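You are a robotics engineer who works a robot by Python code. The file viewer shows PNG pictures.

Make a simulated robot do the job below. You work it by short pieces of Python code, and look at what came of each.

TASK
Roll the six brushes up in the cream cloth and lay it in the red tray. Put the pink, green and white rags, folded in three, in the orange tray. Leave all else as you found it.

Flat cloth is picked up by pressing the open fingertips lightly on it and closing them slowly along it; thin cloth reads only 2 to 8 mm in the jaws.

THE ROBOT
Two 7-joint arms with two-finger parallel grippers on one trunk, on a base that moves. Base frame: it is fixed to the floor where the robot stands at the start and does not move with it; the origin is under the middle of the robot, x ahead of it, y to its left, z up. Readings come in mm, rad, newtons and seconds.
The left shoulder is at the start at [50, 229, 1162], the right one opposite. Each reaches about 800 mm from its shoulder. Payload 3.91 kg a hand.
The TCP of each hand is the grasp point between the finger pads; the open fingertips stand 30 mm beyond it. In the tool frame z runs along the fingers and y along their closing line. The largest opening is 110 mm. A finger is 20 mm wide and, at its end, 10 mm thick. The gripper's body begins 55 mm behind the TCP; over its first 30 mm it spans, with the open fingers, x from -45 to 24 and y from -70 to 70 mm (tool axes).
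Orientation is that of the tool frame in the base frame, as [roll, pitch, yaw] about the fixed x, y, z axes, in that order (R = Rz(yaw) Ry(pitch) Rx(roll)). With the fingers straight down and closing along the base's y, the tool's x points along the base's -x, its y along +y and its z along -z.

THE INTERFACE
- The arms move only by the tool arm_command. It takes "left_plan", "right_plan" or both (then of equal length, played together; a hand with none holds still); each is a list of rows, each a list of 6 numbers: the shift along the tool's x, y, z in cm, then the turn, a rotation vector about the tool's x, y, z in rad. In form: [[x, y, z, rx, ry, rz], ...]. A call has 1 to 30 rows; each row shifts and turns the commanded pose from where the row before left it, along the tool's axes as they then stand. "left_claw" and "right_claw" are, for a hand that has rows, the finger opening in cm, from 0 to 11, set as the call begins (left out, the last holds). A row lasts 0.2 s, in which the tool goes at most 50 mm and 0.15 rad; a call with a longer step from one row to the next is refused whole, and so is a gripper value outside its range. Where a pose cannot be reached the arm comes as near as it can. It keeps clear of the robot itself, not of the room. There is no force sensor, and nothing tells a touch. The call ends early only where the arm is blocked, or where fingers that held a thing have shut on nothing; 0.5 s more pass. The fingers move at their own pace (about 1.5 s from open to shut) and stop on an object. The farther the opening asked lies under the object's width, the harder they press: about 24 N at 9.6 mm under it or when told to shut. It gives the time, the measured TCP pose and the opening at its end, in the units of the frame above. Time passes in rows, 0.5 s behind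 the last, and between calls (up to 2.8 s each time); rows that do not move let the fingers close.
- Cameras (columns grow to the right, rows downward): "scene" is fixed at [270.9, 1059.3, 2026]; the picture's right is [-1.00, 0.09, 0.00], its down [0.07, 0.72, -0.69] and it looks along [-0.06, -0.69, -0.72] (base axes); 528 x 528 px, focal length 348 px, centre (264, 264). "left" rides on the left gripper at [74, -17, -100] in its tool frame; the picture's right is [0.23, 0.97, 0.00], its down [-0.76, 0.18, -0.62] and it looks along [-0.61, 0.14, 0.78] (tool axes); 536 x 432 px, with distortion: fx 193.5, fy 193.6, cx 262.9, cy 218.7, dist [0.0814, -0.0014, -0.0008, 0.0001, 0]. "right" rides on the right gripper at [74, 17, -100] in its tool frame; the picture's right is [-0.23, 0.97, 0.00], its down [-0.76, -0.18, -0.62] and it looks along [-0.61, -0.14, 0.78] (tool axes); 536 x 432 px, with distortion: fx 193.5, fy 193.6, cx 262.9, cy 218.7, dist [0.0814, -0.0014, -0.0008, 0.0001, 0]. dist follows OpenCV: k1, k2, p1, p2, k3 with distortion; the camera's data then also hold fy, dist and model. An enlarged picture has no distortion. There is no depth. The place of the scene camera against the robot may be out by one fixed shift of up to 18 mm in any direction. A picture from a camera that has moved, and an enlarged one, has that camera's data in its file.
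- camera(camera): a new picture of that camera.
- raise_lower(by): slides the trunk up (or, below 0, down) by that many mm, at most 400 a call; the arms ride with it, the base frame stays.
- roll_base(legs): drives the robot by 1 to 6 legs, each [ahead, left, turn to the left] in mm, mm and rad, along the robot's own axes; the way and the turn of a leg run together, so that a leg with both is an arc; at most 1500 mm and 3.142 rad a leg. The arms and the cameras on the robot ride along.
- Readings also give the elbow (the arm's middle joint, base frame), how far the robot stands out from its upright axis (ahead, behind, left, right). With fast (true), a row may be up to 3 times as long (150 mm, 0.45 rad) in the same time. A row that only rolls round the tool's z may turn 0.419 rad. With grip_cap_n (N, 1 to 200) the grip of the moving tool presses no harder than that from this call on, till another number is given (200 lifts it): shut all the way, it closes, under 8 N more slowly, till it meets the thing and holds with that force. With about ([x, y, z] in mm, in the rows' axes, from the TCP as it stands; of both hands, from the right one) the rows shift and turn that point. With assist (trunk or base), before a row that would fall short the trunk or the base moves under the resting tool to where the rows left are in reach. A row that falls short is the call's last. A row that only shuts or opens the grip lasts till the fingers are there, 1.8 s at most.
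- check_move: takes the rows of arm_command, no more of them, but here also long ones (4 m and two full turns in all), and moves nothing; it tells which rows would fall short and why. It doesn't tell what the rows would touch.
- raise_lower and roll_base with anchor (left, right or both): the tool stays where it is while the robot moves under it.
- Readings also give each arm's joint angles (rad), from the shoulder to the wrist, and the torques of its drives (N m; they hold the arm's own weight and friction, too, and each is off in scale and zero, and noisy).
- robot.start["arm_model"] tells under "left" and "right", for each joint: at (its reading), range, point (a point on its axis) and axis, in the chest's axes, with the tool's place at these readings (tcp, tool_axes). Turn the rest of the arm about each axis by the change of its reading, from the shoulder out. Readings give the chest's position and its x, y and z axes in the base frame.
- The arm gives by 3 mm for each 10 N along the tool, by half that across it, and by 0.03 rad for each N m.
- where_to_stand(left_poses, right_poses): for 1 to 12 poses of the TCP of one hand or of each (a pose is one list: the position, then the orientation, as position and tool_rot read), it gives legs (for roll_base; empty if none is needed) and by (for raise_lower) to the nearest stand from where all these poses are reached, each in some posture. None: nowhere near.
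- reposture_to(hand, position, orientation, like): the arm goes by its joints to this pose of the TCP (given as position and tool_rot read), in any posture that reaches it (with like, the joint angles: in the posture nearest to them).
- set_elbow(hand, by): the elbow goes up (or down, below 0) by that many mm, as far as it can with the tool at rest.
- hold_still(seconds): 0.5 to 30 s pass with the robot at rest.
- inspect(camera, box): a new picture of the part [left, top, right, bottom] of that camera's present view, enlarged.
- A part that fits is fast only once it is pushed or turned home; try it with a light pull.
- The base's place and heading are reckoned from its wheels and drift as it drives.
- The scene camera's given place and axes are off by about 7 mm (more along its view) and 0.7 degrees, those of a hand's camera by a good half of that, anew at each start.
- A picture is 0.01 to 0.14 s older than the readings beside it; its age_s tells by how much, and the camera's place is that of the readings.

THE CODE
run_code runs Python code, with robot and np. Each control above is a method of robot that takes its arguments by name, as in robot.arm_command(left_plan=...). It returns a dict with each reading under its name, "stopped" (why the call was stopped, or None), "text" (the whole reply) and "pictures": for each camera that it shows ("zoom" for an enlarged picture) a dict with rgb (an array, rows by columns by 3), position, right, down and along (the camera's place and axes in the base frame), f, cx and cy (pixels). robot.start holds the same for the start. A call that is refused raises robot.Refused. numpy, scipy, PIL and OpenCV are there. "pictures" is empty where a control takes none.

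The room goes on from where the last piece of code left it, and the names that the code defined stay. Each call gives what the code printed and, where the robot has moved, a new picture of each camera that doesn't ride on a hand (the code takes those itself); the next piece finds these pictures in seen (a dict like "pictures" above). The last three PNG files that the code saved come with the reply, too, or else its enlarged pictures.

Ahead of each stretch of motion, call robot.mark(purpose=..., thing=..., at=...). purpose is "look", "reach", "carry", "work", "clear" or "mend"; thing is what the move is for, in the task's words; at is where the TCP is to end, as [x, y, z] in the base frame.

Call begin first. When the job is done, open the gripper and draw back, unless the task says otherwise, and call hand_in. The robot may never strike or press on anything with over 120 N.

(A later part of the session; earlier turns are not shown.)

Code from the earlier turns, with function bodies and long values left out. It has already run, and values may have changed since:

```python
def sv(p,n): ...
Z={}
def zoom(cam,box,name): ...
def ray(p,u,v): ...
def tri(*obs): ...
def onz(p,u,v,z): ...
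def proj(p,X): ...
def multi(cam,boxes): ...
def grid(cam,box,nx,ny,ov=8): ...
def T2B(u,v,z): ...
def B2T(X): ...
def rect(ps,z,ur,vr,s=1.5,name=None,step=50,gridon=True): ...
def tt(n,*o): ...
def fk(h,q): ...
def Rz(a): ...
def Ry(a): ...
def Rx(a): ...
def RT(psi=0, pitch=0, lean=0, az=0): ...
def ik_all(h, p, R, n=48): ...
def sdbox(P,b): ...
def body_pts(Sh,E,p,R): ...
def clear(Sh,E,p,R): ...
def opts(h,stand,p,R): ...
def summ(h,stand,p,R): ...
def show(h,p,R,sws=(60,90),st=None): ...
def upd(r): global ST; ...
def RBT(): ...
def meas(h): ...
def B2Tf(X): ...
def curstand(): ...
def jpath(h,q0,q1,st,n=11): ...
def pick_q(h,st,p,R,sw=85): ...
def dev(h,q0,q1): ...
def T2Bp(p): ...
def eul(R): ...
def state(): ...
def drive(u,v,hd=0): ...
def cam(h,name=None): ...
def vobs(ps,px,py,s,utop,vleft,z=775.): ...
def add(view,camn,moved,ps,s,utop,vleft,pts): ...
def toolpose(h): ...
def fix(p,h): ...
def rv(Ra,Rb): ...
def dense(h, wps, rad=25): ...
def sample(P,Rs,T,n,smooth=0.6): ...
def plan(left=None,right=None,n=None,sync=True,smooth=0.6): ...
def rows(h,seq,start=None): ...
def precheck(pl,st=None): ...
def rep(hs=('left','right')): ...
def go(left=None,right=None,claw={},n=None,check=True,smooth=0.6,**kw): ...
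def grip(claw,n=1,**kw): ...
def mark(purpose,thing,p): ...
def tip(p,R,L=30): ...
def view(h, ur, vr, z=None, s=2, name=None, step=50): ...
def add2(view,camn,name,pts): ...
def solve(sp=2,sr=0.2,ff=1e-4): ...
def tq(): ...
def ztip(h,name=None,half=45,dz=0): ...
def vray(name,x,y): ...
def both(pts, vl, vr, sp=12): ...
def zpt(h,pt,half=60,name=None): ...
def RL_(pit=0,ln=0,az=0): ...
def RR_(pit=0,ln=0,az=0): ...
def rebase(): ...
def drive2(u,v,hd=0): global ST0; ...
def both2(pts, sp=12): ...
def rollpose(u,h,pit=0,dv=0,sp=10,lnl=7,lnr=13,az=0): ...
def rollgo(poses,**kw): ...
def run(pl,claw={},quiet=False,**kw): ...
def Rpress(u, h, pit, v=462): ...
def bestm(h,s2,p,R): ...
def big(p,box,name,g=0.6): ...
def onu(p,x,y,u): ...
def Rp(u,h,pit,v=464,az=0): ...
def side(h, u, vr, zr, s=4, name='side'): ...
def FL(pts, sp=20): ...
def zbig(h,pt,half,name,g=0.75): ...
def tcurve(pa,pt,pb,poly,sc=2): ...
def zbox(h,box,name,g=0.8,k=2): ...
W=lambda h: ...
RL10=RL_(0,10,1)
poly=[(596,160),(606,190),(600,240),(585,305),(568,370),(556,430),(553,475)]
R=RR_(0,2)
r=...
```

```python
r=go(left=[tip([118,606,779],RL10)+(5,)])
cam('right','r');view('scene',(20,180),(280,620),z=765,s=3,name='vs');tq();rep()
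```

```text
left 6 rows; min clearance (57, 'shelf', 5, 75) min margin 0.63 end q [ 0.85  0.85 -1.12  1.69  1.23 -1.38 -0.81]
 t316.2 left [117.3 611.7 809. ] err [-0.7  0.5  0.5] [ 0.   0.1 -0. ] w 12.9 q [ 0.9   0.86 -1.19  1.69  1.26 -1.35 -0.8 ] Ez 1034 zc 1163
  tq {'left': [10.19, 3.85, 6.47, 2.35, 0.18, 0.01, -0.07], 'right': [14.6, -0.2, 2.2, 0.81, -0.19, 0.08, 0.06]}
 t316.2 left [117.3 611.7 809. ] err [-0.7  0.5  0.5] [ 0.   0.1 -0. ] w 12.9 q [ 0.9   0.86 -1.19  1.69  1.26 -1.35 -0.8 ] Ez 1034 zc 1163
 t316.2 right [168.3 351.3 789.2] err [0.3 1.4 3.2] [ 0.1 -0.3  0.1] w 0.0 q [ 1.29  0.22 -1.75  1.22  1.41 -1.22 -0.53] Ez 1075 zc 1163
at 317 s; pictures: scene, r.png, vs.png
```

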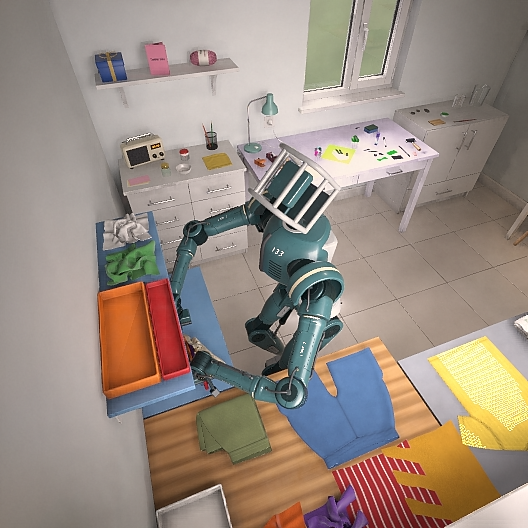

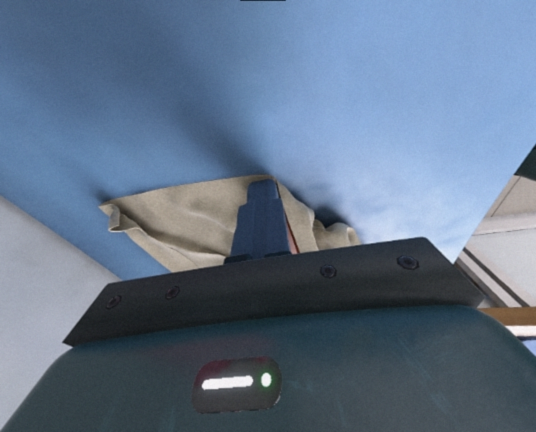

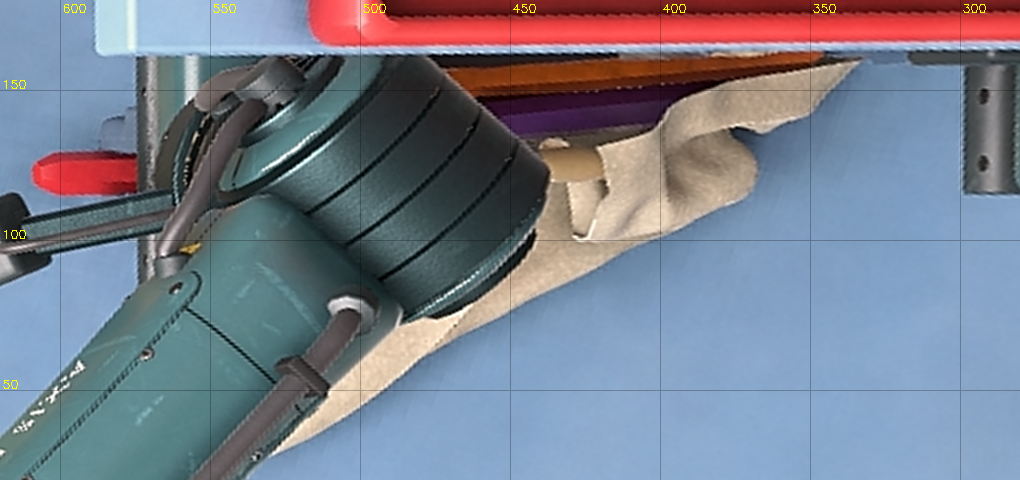

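```python
r=go(left=[tip([122,600,798],RL10)+(12,),tip([140,530,803],RL_(0,12,1))+(20,)])
cam('left','l');view('left',(60,260),(330,600),z=763,s=3.5,name='vl')
```

```text
left 6 rows; min clearance (32, 'shelf', 5, 75) min margin 0.60 end q [ 1.03  0.69 -1.27  1.63  1.29 -1.37 -0.68]
 t318.6 left [139.4 536.4 833.1] err [-0.5  0.2  0.8] [ 0.2 -0.   0. ] w 12.9 q [ 0.97  0.67 -1.19  1.63  1.24 -1.42 -0.69] Ez 1025 zc 1163
at 319 s; pictures: scene, l.png, vl.png
```

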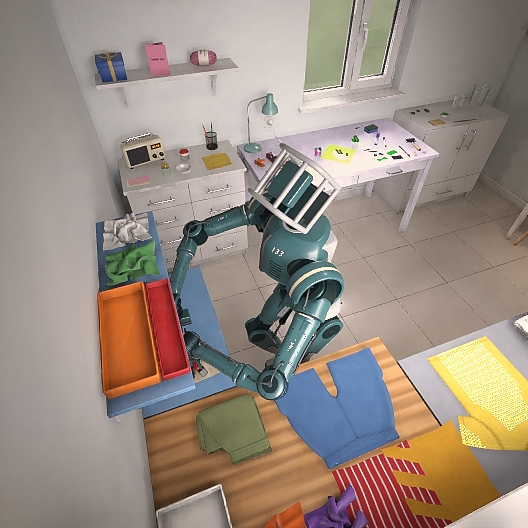

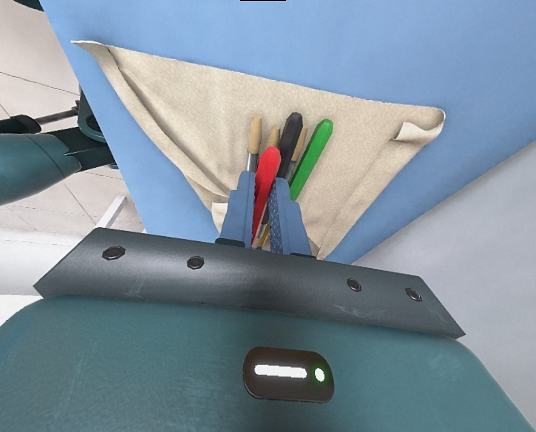

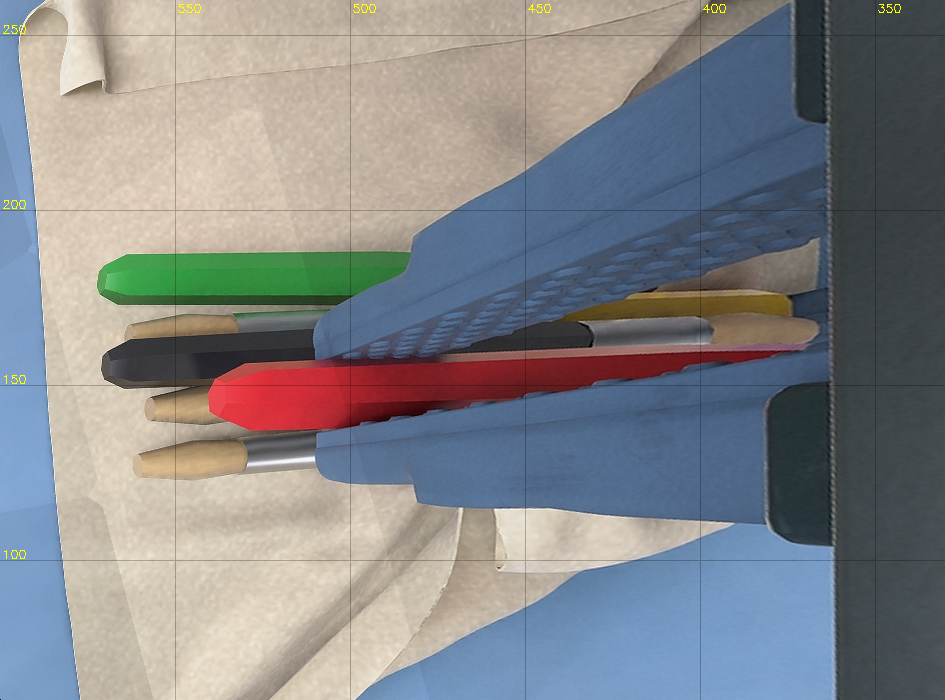

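```python
r=go(left=[tip([138.5,510,790],RL10)+(10,),tip([138.5,507,768],RL10)+(6,)])
if not r['stopped']:
    grip({'left':22},n=1,quiet=True)
    mark('mend','green brush',[181,545,790])
    r=go(left=[tip([139,509,788],RL10)+(10,),tip([181,548,790],RL_(0,8,0))+(18,)],claw={'left':27})
    cam('left','l');view('left',(90,240),(400,600),z=762,s=4.5,name='vl')
```

```text
left 7 rows; min clearance (36, 'shelf', 0, 70) min margin 0.58 end q [ 0.94  0.58 -1.23  1.56  1.16 -1.39 -0.66]
 t320.6 left [137.4 512.5 798.2] err [-1.   0.3  0.7] [ 0.1 -0.1 -0.2] w 12.9 q [ 0.94  0.58 -1.24  1.56  1.16 -1.39 -0.66] Ez 1009 zc 1163
left 6 rows; min clearance (42, 'shelf', 5, 70) min margin 0.56 end q [ 1.    0.58 -1.18  1.41  1.2  -1.45 -0.83]
 t323.2 left [179.8 552.8 820. ] err [-1.2  0.6  0.3] [ 0.1  0.2 -0.1] w 26.9 q [ 1.02  0.58 -1.21  1.41  1.22 -1.44 -0.83] Ez 1028 zc 1163
at 323 s; pictures: scene, l.png, vl.png
```

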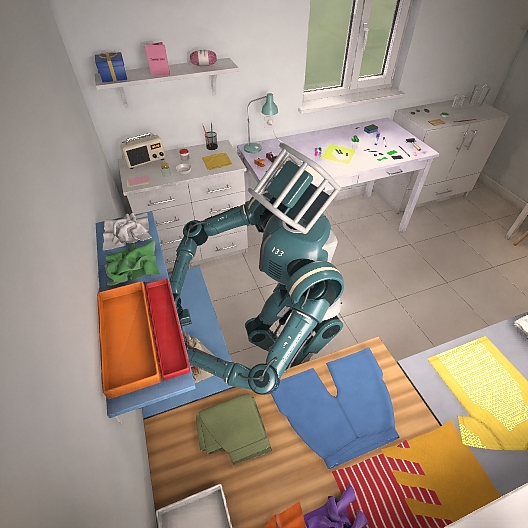

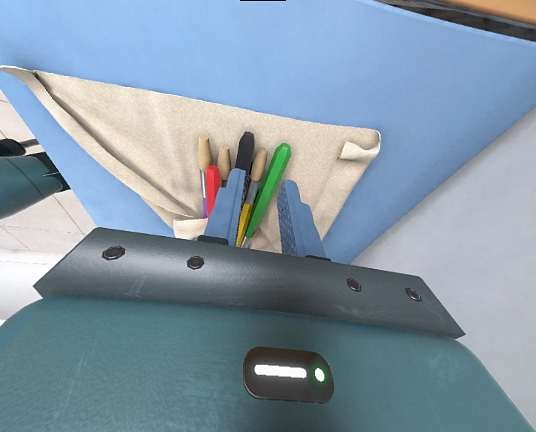

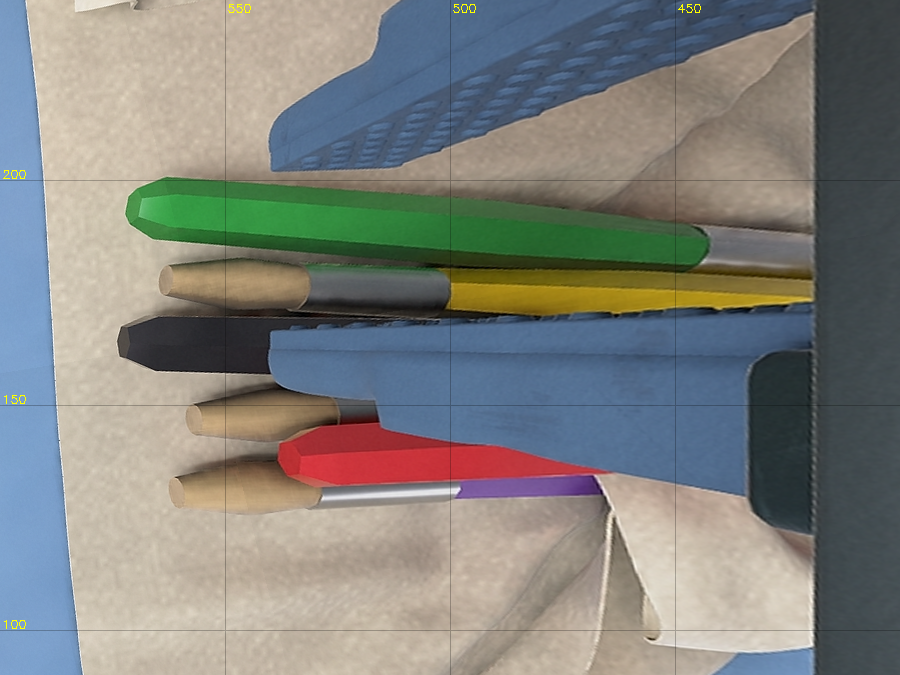

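```python
RG=RL_(0,3,-3)
r=go(left=[tip([195,584,780],RG)+(14,),tip([195,586,756.5],RG)+(9,),tip([194.5,565,755.5],RG)+(6,)],claw={'left':19},smooth=0.3)
if not r['stopped']:
    ztip('left','b');r=grip({'left':0},n=2)
    if W('left')>8:
        r=go(left=[tip([195,580,758],RG)+(6,),tip([196,615,762],RG)+(7,),tip([196,618,785],RG)+(10,)])
        cam('right','r');cam('left','l');rep();zbig('left',(185,430,765),40,'a',0.9)
```

```text
left 9 rows; min clearance (45, 'shelf', 0, 70) min margin 0.52 end q [ 0.98  0.51 -1.2   1.27  1.12 -1.44 -0.94]
 t325.4 left [193.5 566.8 785.9] err [-1.1  0.2  0.4] [-0.1 -0.2  0. ] w 19.0 q [ 1.03  0.54 -1.28  1.28  1.17 -1.4  -0.92] Ez 1024 zc 1162
 t326.1 left [194.2 566.2 786.4] err [-0.3 -0.3  0.9] [ 0.   0.2 -0. ] w 12.9 q [ 1.03  0.53 -1.28  1.27  1.18 -1.41 -0.92] Ez 1024 zc 1162
left 10 rows; min clearance (43, 'shelf', 9, 75) min margin 0.55 end q [ 1.05  0.65 -1.23  1.33  1.22 -1.45 -1.  ]
 t328.8 left [195.3 620.  816.4] err [-0.8  0.5  1.4] [-0.1  0.3 -0. ] w 12.9 q [ 1.05  0.66 -1.23  1.33  1.23 -1.46 -1.  ] Ez 1040 zc 1162
 t328.8 left [195.3 620.  816.4] err [-0.8  0.5  1.4] [-0.1  0.3 -0. ] w 12.9 q [ 1.05  0.66 -1.23  1.33  1.23 -1.46 -1.  ] Ez 1040 zc 1162
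 t328.8 right [168.1 351.4 789.2] err [0.1 1.4 3.2] [ 0.1 -0.3  0.1] w 0.0 q [ 1.29  0.22 -1.75  1.22  1.41 -1.22 -0.53] Ez 1075 zc 1162
at 329 s; pictures: scene, r.png, l.png, a.png
```

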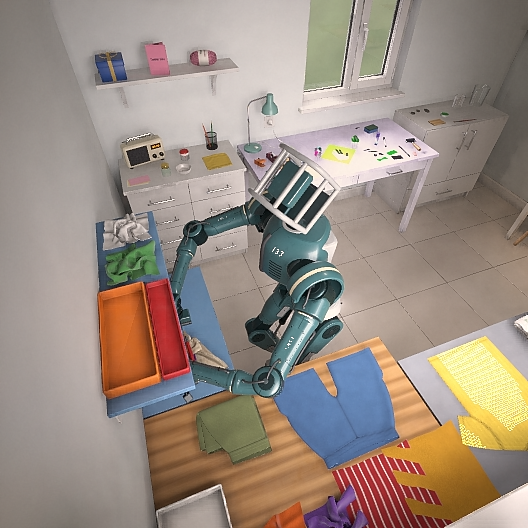

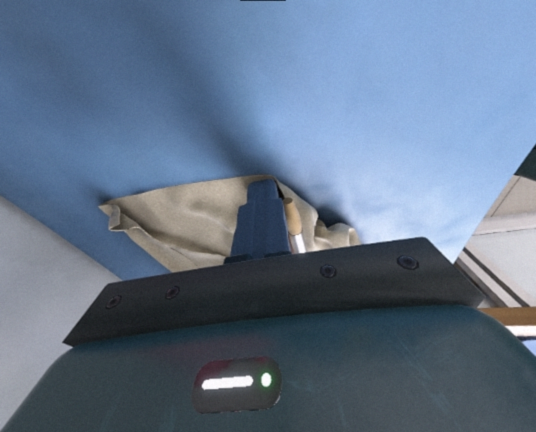

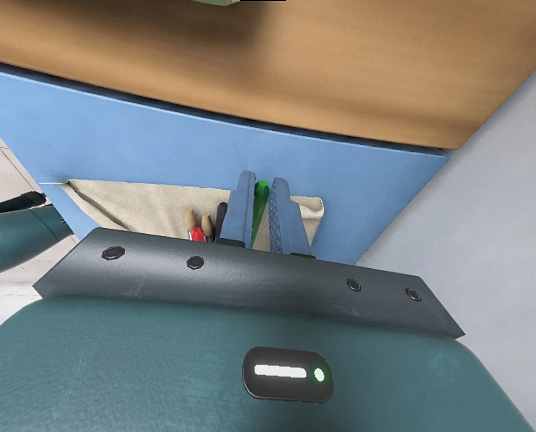

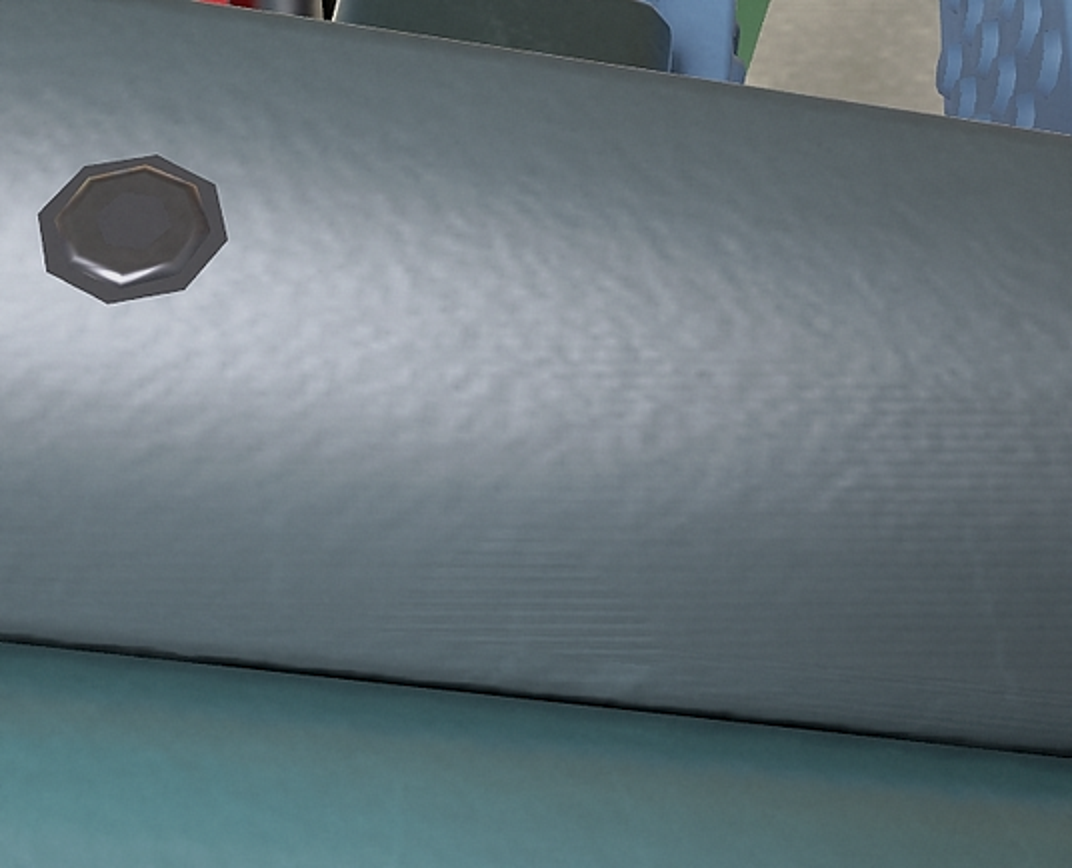

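```python
mark('mend','near flap of the cream cloth',[130,345,845])
r=go(right=[tip([168,350,790],RR_(0,8))+(14,),tip([140,345,816],RR_(0,18))+(16,)],claw={'right':0},quiet=True)
r=grip({'right':60},n=1)
cam('right','r');view('right',(30,300),(310,600),z=768,s=3,name='vr');view('scene',(0,180),(280,620),z=758,s=3,name='vs')
```

```text
right 5 rows; min clearance (25, 'shelf', 4, 90) min margin 0.67 end q [ 1.33  0.5  -1.66  1.56  1.52 -1.09 -0.54]
 t331.4 right [139.2 336.4 843.9] err [-0.8  0.7 -0.6] [ 0.1 -0.3 -0.1] w 59.8 q [ 1.3   0.5  -1.64  1.57  1.49 -1.1  -0.53] Ez 1086 zc 1163
at 331 s; pictures: scene, r.png, vr.png, vs.png
```

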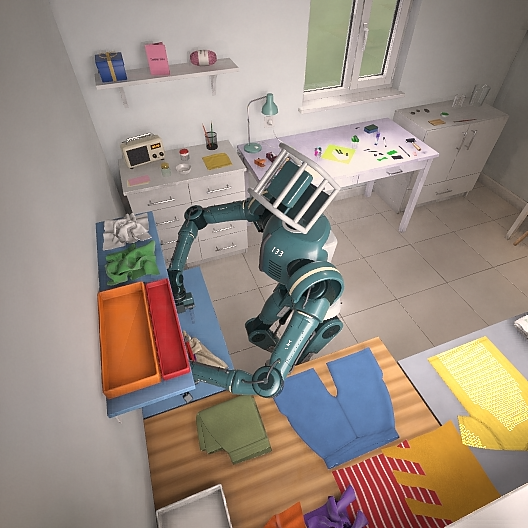

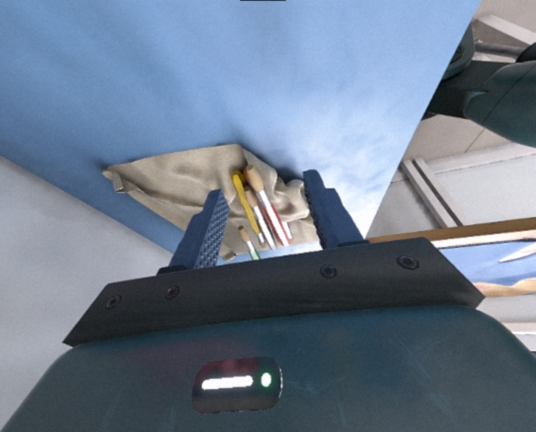

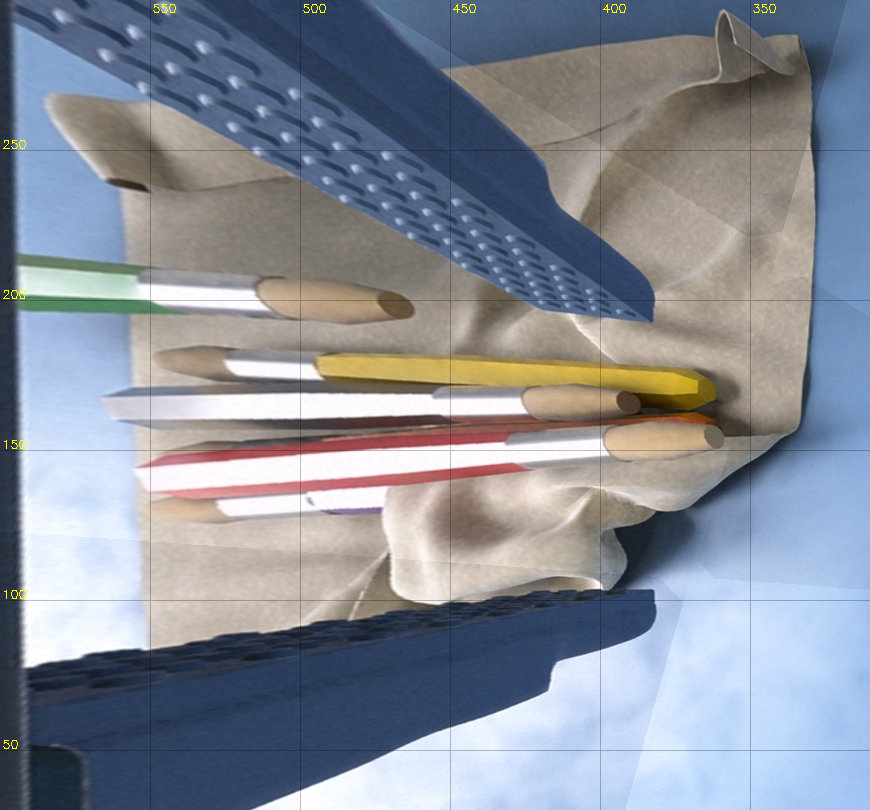

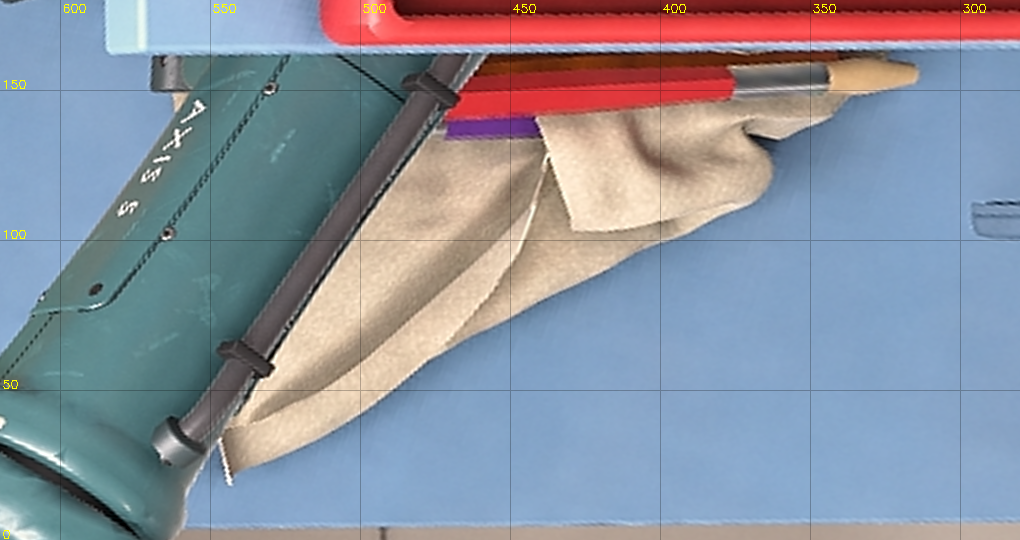

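```python
zbig('right',(112,425,772),34,'a0',0.9)
r=go(right=[tip([112,412,803],RR_(0,10))+(22,)],claw={'right':36})
zbig('right',(112,425,772),48,'a',0.9)
```

```text
right 4 rows; min clearance (26, 'shelf', 0, 90) min margin 0.65 end q [ 1.34  0.25 -1.72  1.5   1.41 -1.18 -0.3 ]
 t332.7 right [112.2 407.2 831.9] err [ 0.2  0.4 -0.6] [-0.1  0.1 -0.2] w 36.0 q [ 1.33  0.25 -1.71  1.5   1.4  -1.19 -0.3 ] Ez 1086 zc 1162
at 333 s; pictures: scene, a0.png, a.png
```

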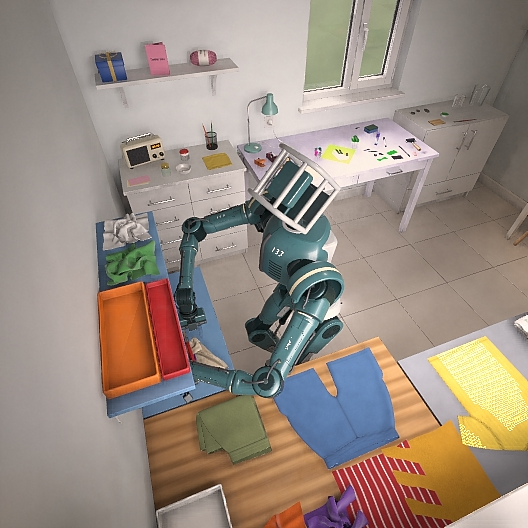

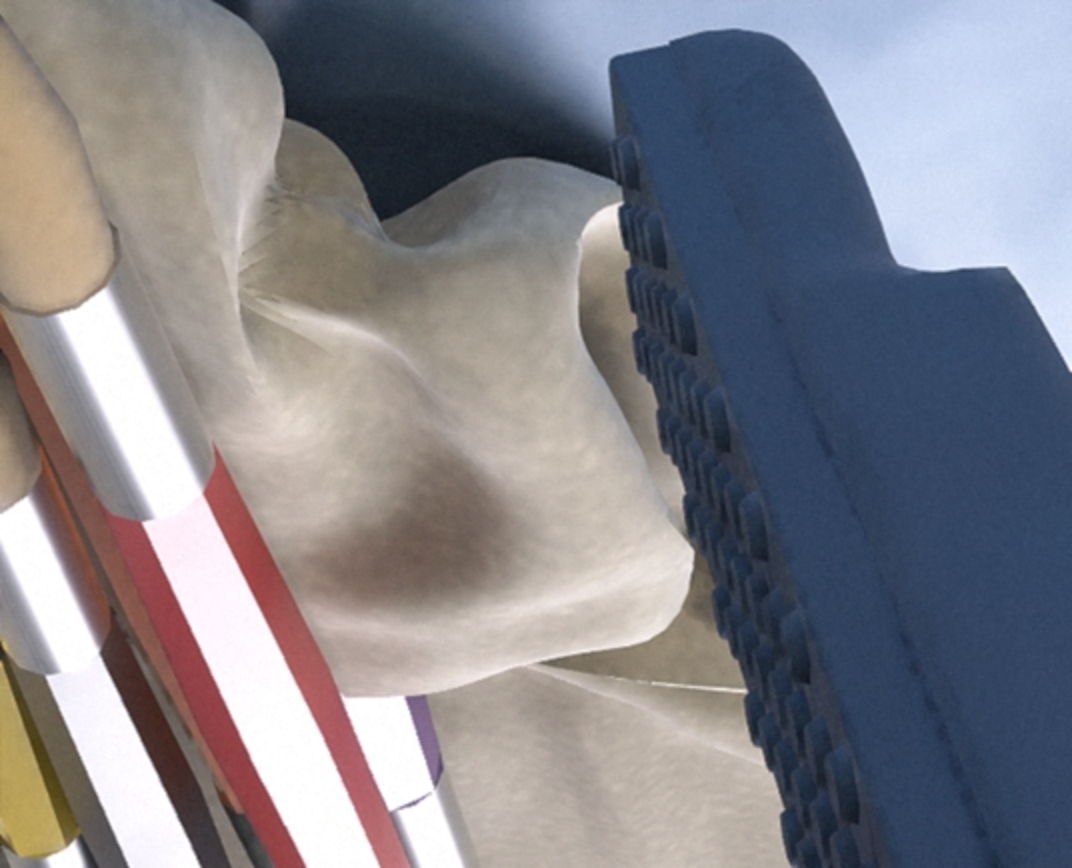

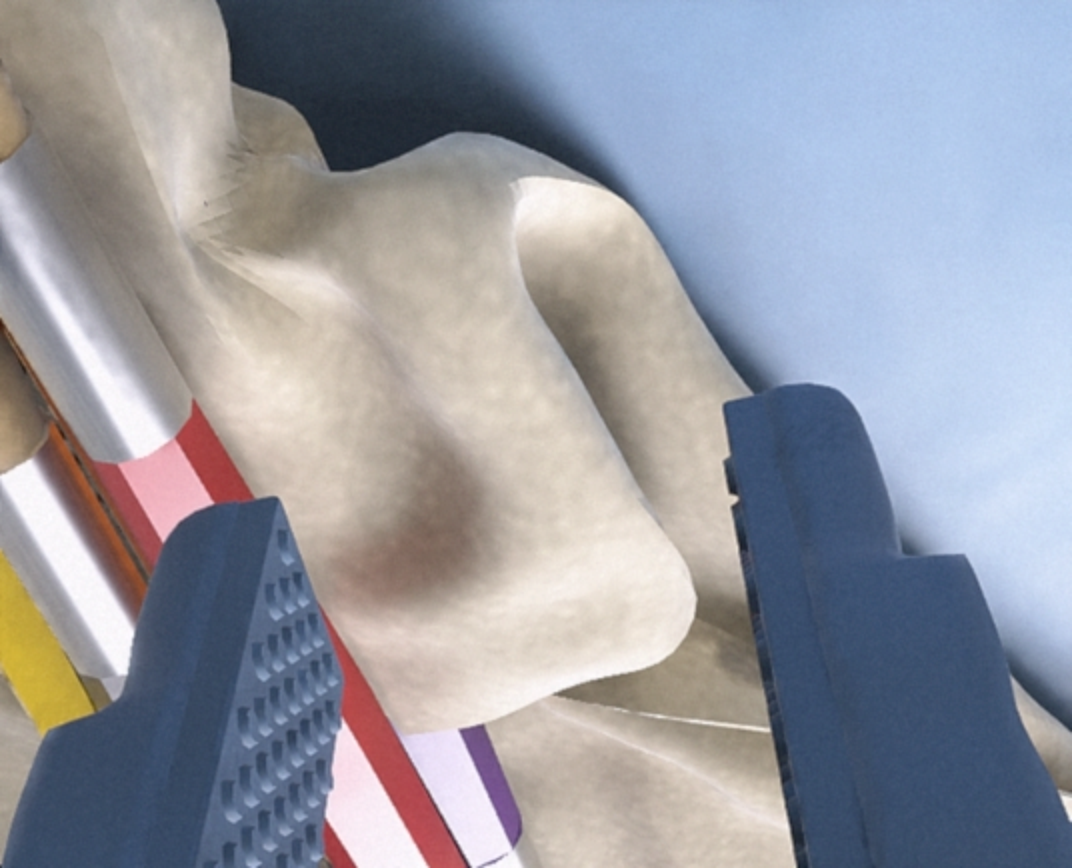

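```python
for nm,a,b in (('tip',(690,615),(688,585)),('start',(515,183),(583,238)),('under red',(405,733),(345,696)),('edge in',(553,696),(527,664)),('red ferrule',(150,460),(150,519))):
    tt(nm,(Z['a'],a[0]/2,a[1]/2),(Z['a0'],b[0]/2,b[1]/2))
```

```text
tip [448.5 331.2 774. ] T [100.4 451.5 774. ] [0.5, 0.5]
start [469.8 279.  774.5] T [107.7 395.6 774.5] [0.4, 0.4]
under red [481.1 351.2 773.1] T [137.  462.6 773.1] [0.2, 0.2]
edge in [463.6 341.7 776.2] T [117.6 457.8 776.2] [0.5, 0.5]
red ferrule [504.8 303.2 783.8] T [147.7 410.1 783.8] [0.6, 0.6]
at 333 s; pictures: none, as the robot has not moved
```

```python
R=RR_(0,4,6)
r=go(right=[tip([105,438,792],R)+(12,),tip([105,439,766],R)+(7,)],claw={'right':25})
if not r['stopped']:
    ztip('right','b');r=grip({'right':0},n=5,grip_cap_n=7);r=grip({'right':0},n=1,grip_cap_n=200);ztip('right','a')
```

```text
right 7 rows; min clearance (39, 'shelf', 0, 90) min margin 0.48 end q [ 1.29  0.08 -1.77  1.33  1.37 -1.23 -0.38]
 t334.4 right [104.9 437.4 795.3] err [-0.3  0.5 -0.6] [ 0.  -0.1 -0.2] w 25.2 q [ 1.28  0.08 -1.77  1.33  1.36 -1.23 -0.38] Ez 1070 zc 1162
 t337.2 right [105.  437.3 795.2] err [-0.2  0.4 -0.7] [ 0.  -0.1  0.2] w 2.0 q [ 1.28  0.08 -1.77  1.33  1.36 -1.23 -0.38] Ez 1070 zc 1162
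 t337.7 right [105.  437.3 795.2] err [-0.2  0.4 -0.7] [ 0.  -0.1  0.2] w 1.7 q [ 1.28  0.08 -1.77  1.33  1.36 -1.23 -0.38] Ez 1070 zc 1162
at 338 s; pictures: scene, b.png, a.png
```

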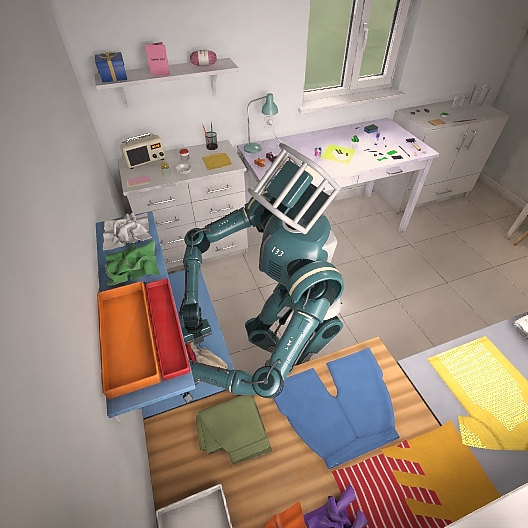

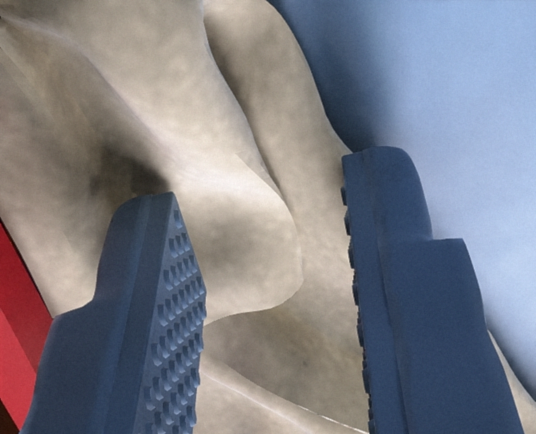

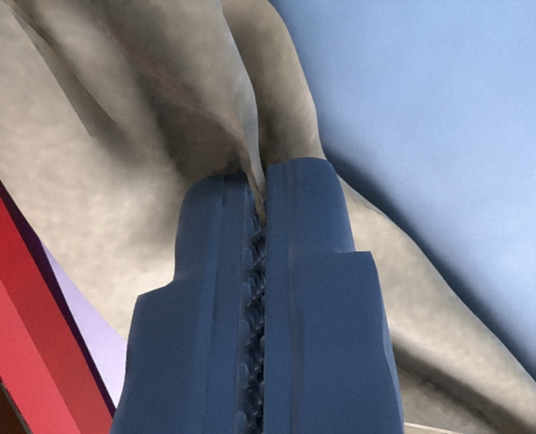

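```python
r=go(right=[tip([92,428,785],RR_(3,6,4))+(10,),tip([62,392,800],RR_(10,10))+(14,),tip([52,378,800],RR_(10,10))+(10,)])
cam('right','r');view('scene',(0,180),(280,620),z=758,s=3,name='vs');view('right',(0,240),(300,520),z=765,s=3.5,name='vr')
```

```text
right 9 rows; min clearance (63, 'shelf', 1, 90) min margin 0.52 end q [ 1.32  0.42 -1.8   1.93  1.04 -1.18  0.04]
 t340.0 right [ 46.9 374.2 828.3] err [ 0.   1.4 -0.8] [-0.3  0.4  0.3] w 1.7 q [ 1.34  0.41 -1.82  1.92  1.07 -1.17  0.04] Ez 1090 zc 1161
at 340 s; pictures: scene, r.png, vs.png, vr.png
```

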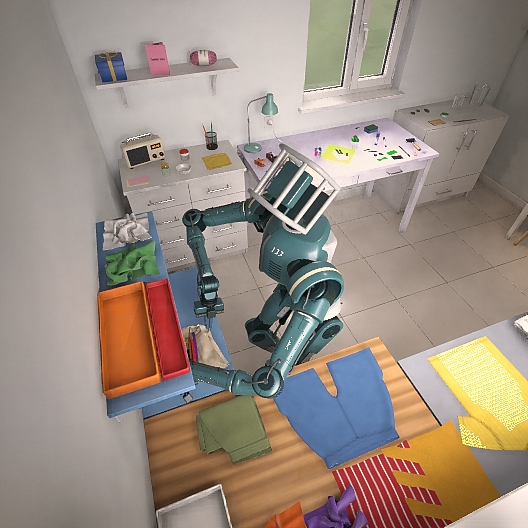

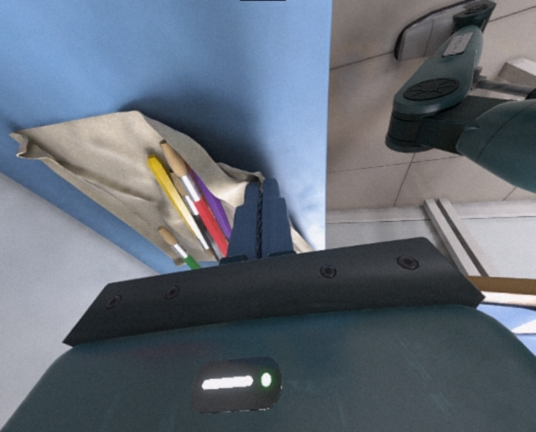

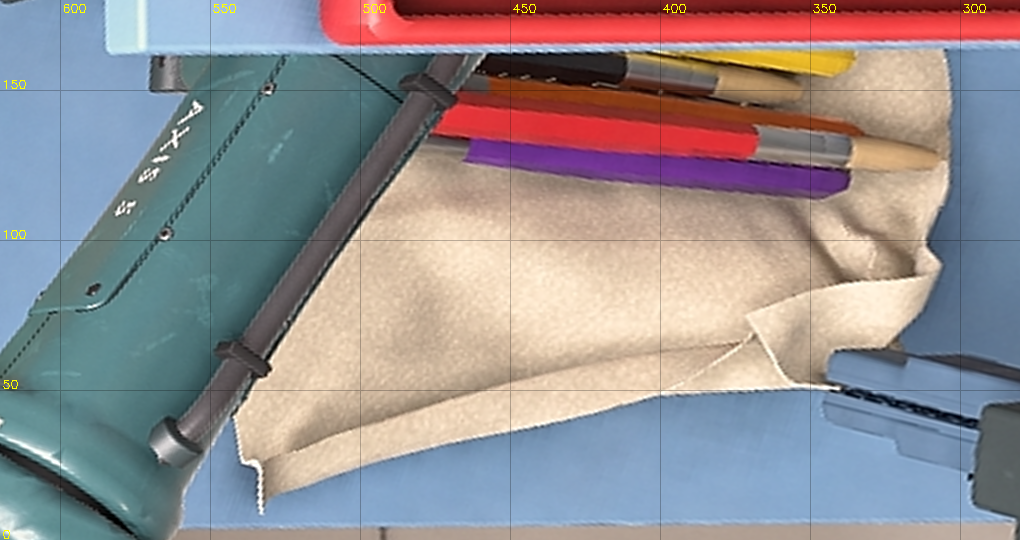

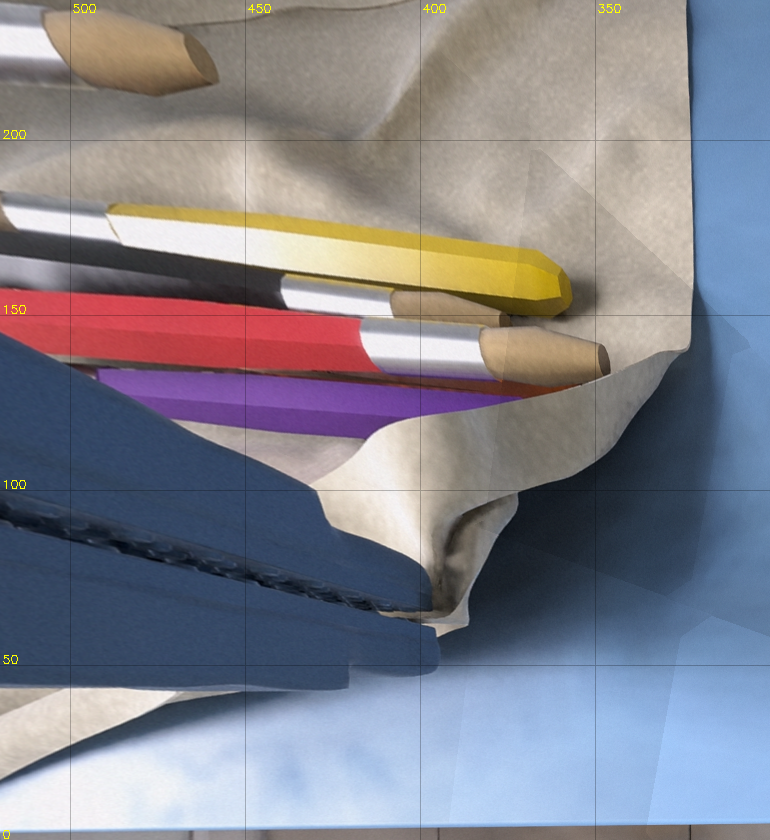

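```python
zbig('scene',(85,352,780),13,'a',1.2);zbig('right',(85,355,782),48,'b',0.8)
```

```text
at 340 s; pictures: a.png, b.png
```

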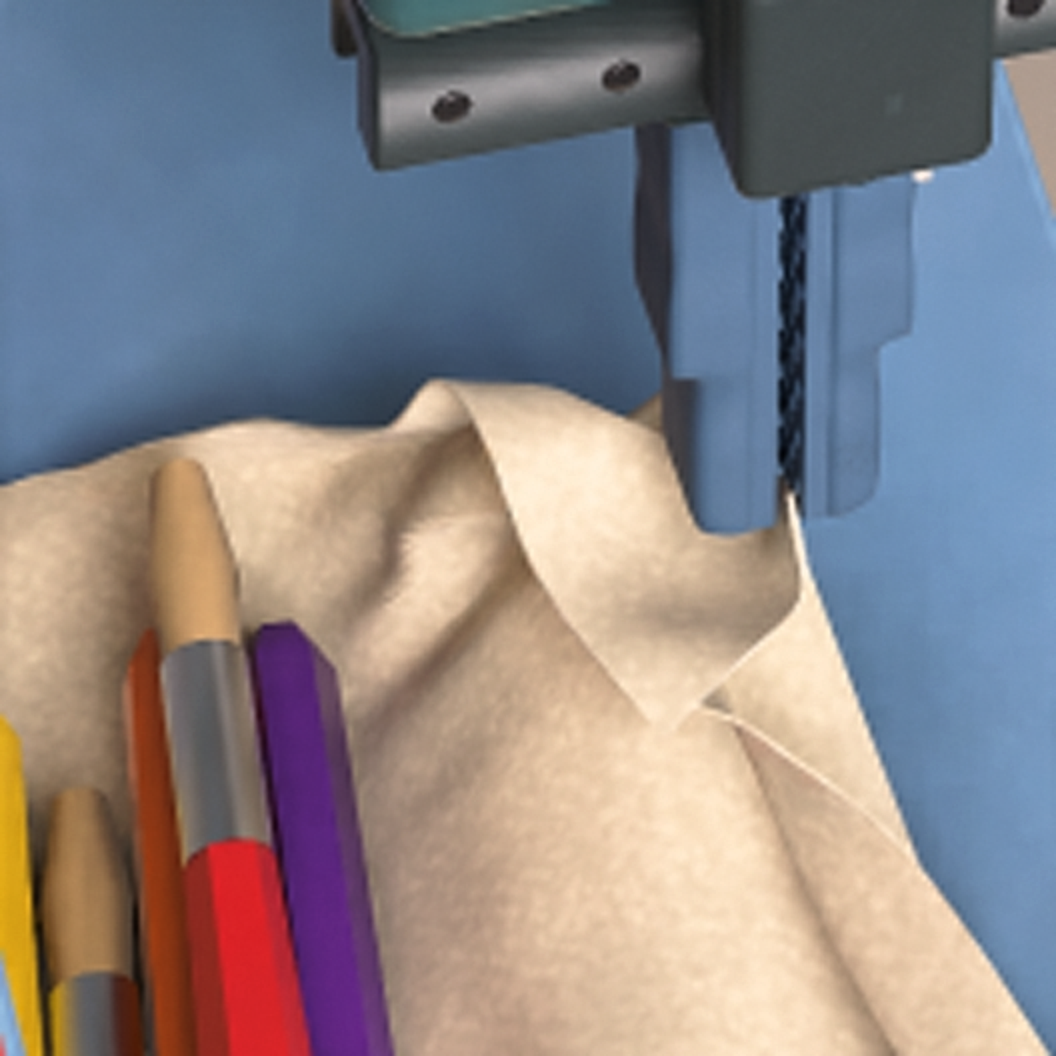

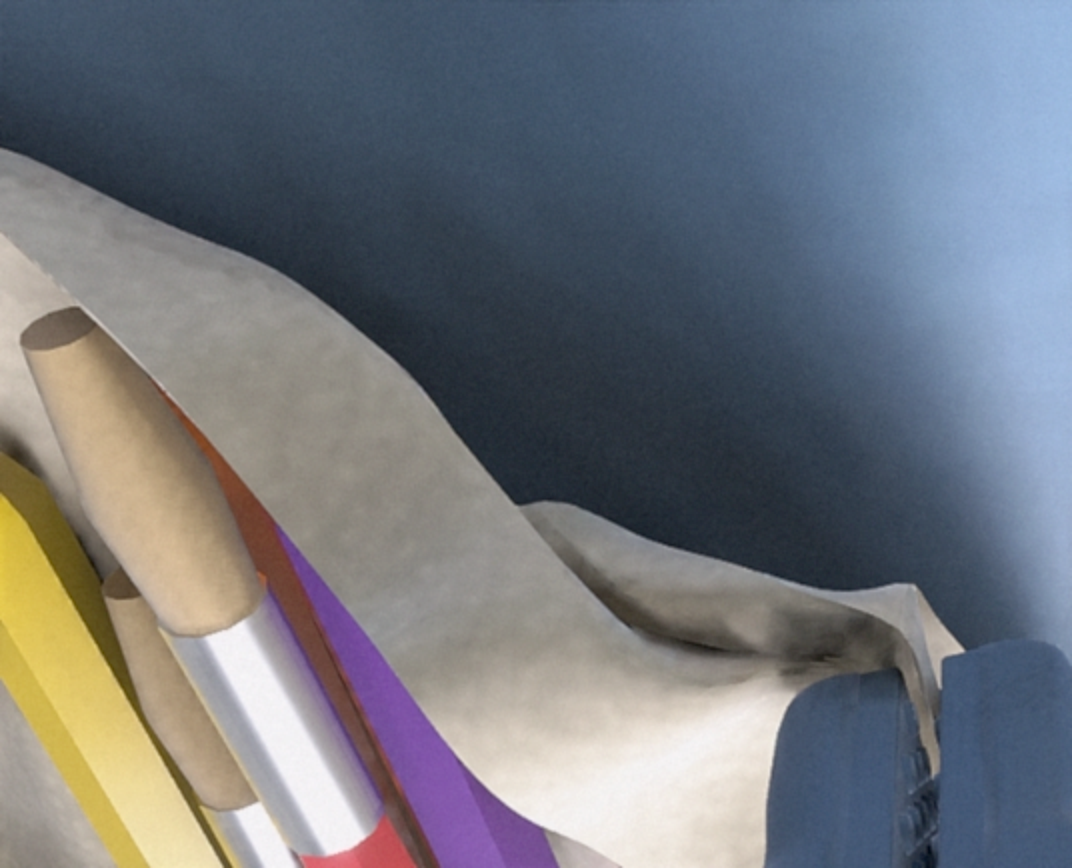

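```python
r=go(right=[tip([42,373,778],RR_(6,6))+(10,),tip([37,372,764],RR_(3,4))+(7,)],quiet=True)
grip({'right':18},n=1,quiet=True)
mark('clear','near flap of the cream cloth',[110,335,845])
r=go(right=[tip([37,370,795],RR_(5,8))+(14,),tip([105,335,818],RT(30,12,5))+(25,)],claw={'right':34})
cam('right','r');view('right',(90,330),(290,600),z=765,s=3,name='vr');view('scene',(0,180),(280,620),z=758,s=3,name='vs')
```

```text
right 5 rows; min clearance (90, 'shelf', 0, 90) min margin 0.61 end q [ 1.27  0.35 -1.82  1.81  1.15 -1.23 -0.02]
right 10 rows; min clearance (55, 'shelf', 9, 90) min margin 0.60 end q [ 1.34  0.49 -1.73  1.85  1.1  -1.26  0.91]
 t344.9 right [ 98.7 332.9 846.5] err [-0.1  0.6 -0.7] [ 0.1  0.  -0.3] w 33.7 q [ 1.28  0.49 -1.65  1.84  1.06 -1.31  0.89] Ez 1079 zc 1163
at 345 s; pictures: scene, r.png, vr.png, vs.png
```

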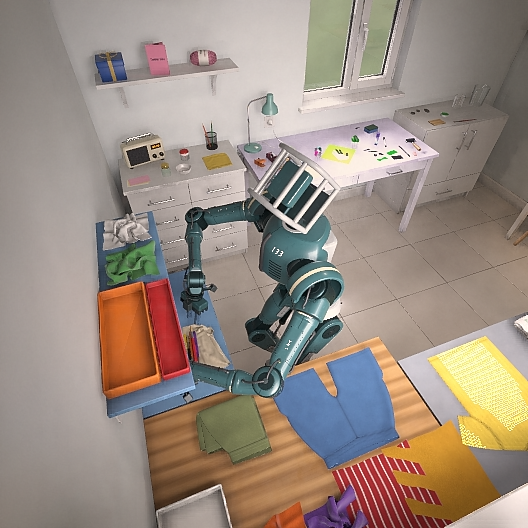

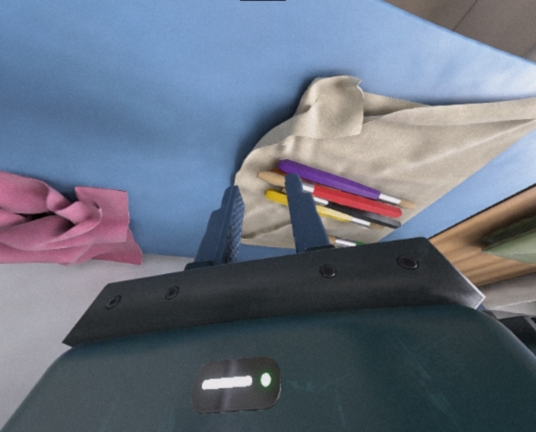

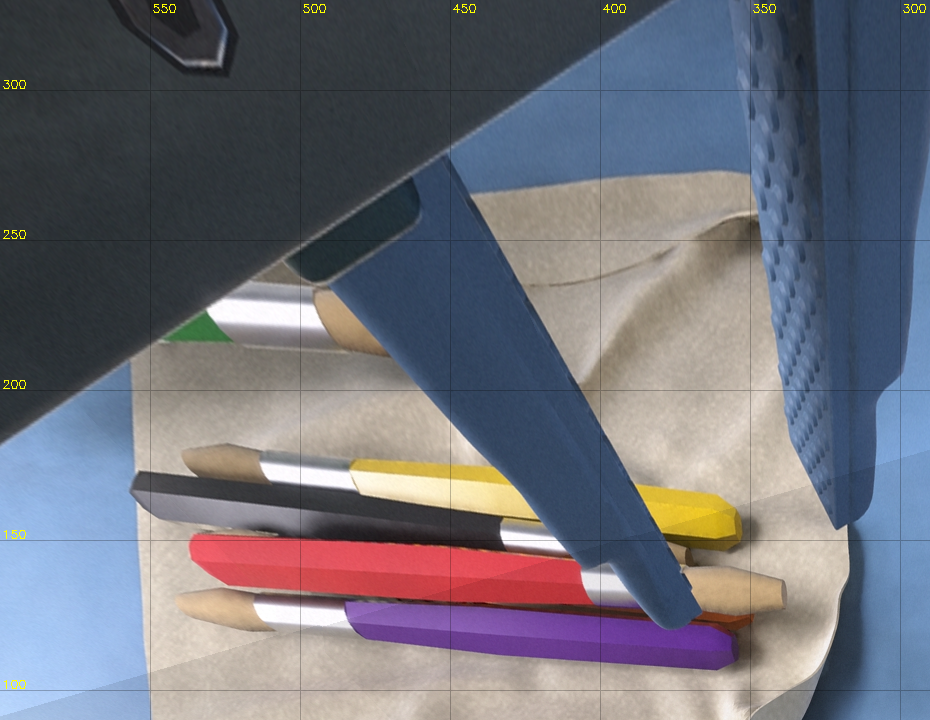

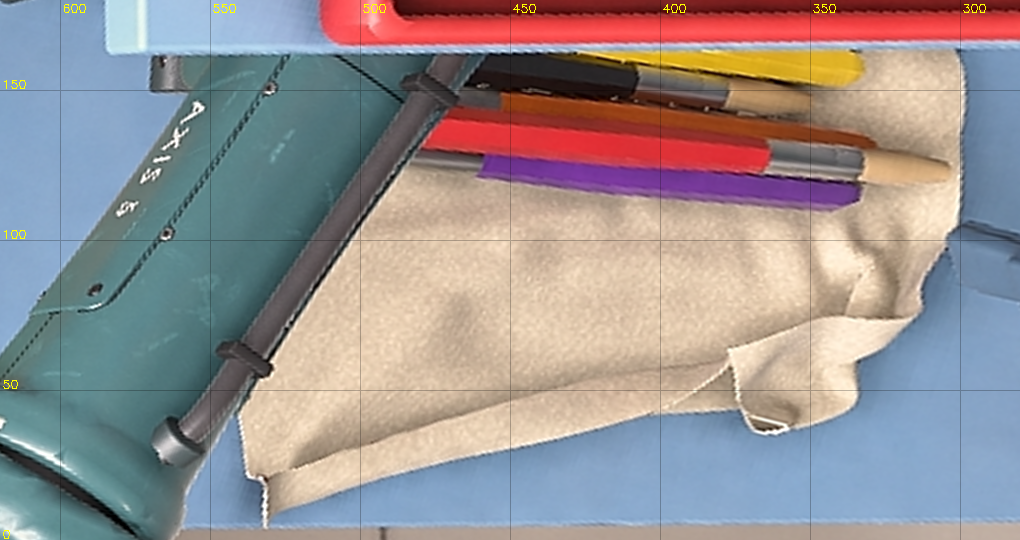

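```python
mark('work','six brushes',[118,572,788])
RG0=RL_(0,3,-3.5)
r=go(left=[tip([150,590,795],RG0)+(22,),tip([105,571,790],RG0)+(20,),tip([104,570,762],RG0)+(10,)],right=[tip([85,385,806],RT(8,14))+(22,),Rp(65,20,14,425)+(20,),Rp(65,-3,14,425)+(8,)],claw={'right':30})
cam('left','l');view('left',(60,300),(400,610),z=761,s=3.5,name='vl');view('right',(60,300),(300,560),z=767,s=3.5,name='vr')
```

```text
left 9 rows; min clearance (36, 'shelf', 3, 75) min margin 0.52 end q [ 0.91  0.74 -1.27  1.72  1.11 -1.44 -0.7 ]
right 9 rows; min clearance (64, 'shelf', 0, 85) min margin 0.54 end q [ 1.21  0.14 -1.79  1.63  0.93 -1.35  1.63]
 t347.2 left [103.5 571.5 792. ] err [-0.6 -0.   0. ] [ 0.1  0.2 -0. ] w 12.9 q [ 0.93  0.74 -1.3   1.72  1.13 -1.42 -0.69] Ez 1023 zc 1163
 t347.2 right [ 67.5 425.9 790.6] err [0.  0.9 2.9] [-0.2  0.1 -0. ] w 29.9 q [ 1.12  0.15 -1.69  1.63  0.87 -1.42  1.57] Ez 1027 zc 1163
at 348 s; pictures: scene, l.png, vl.png, vr.png
```

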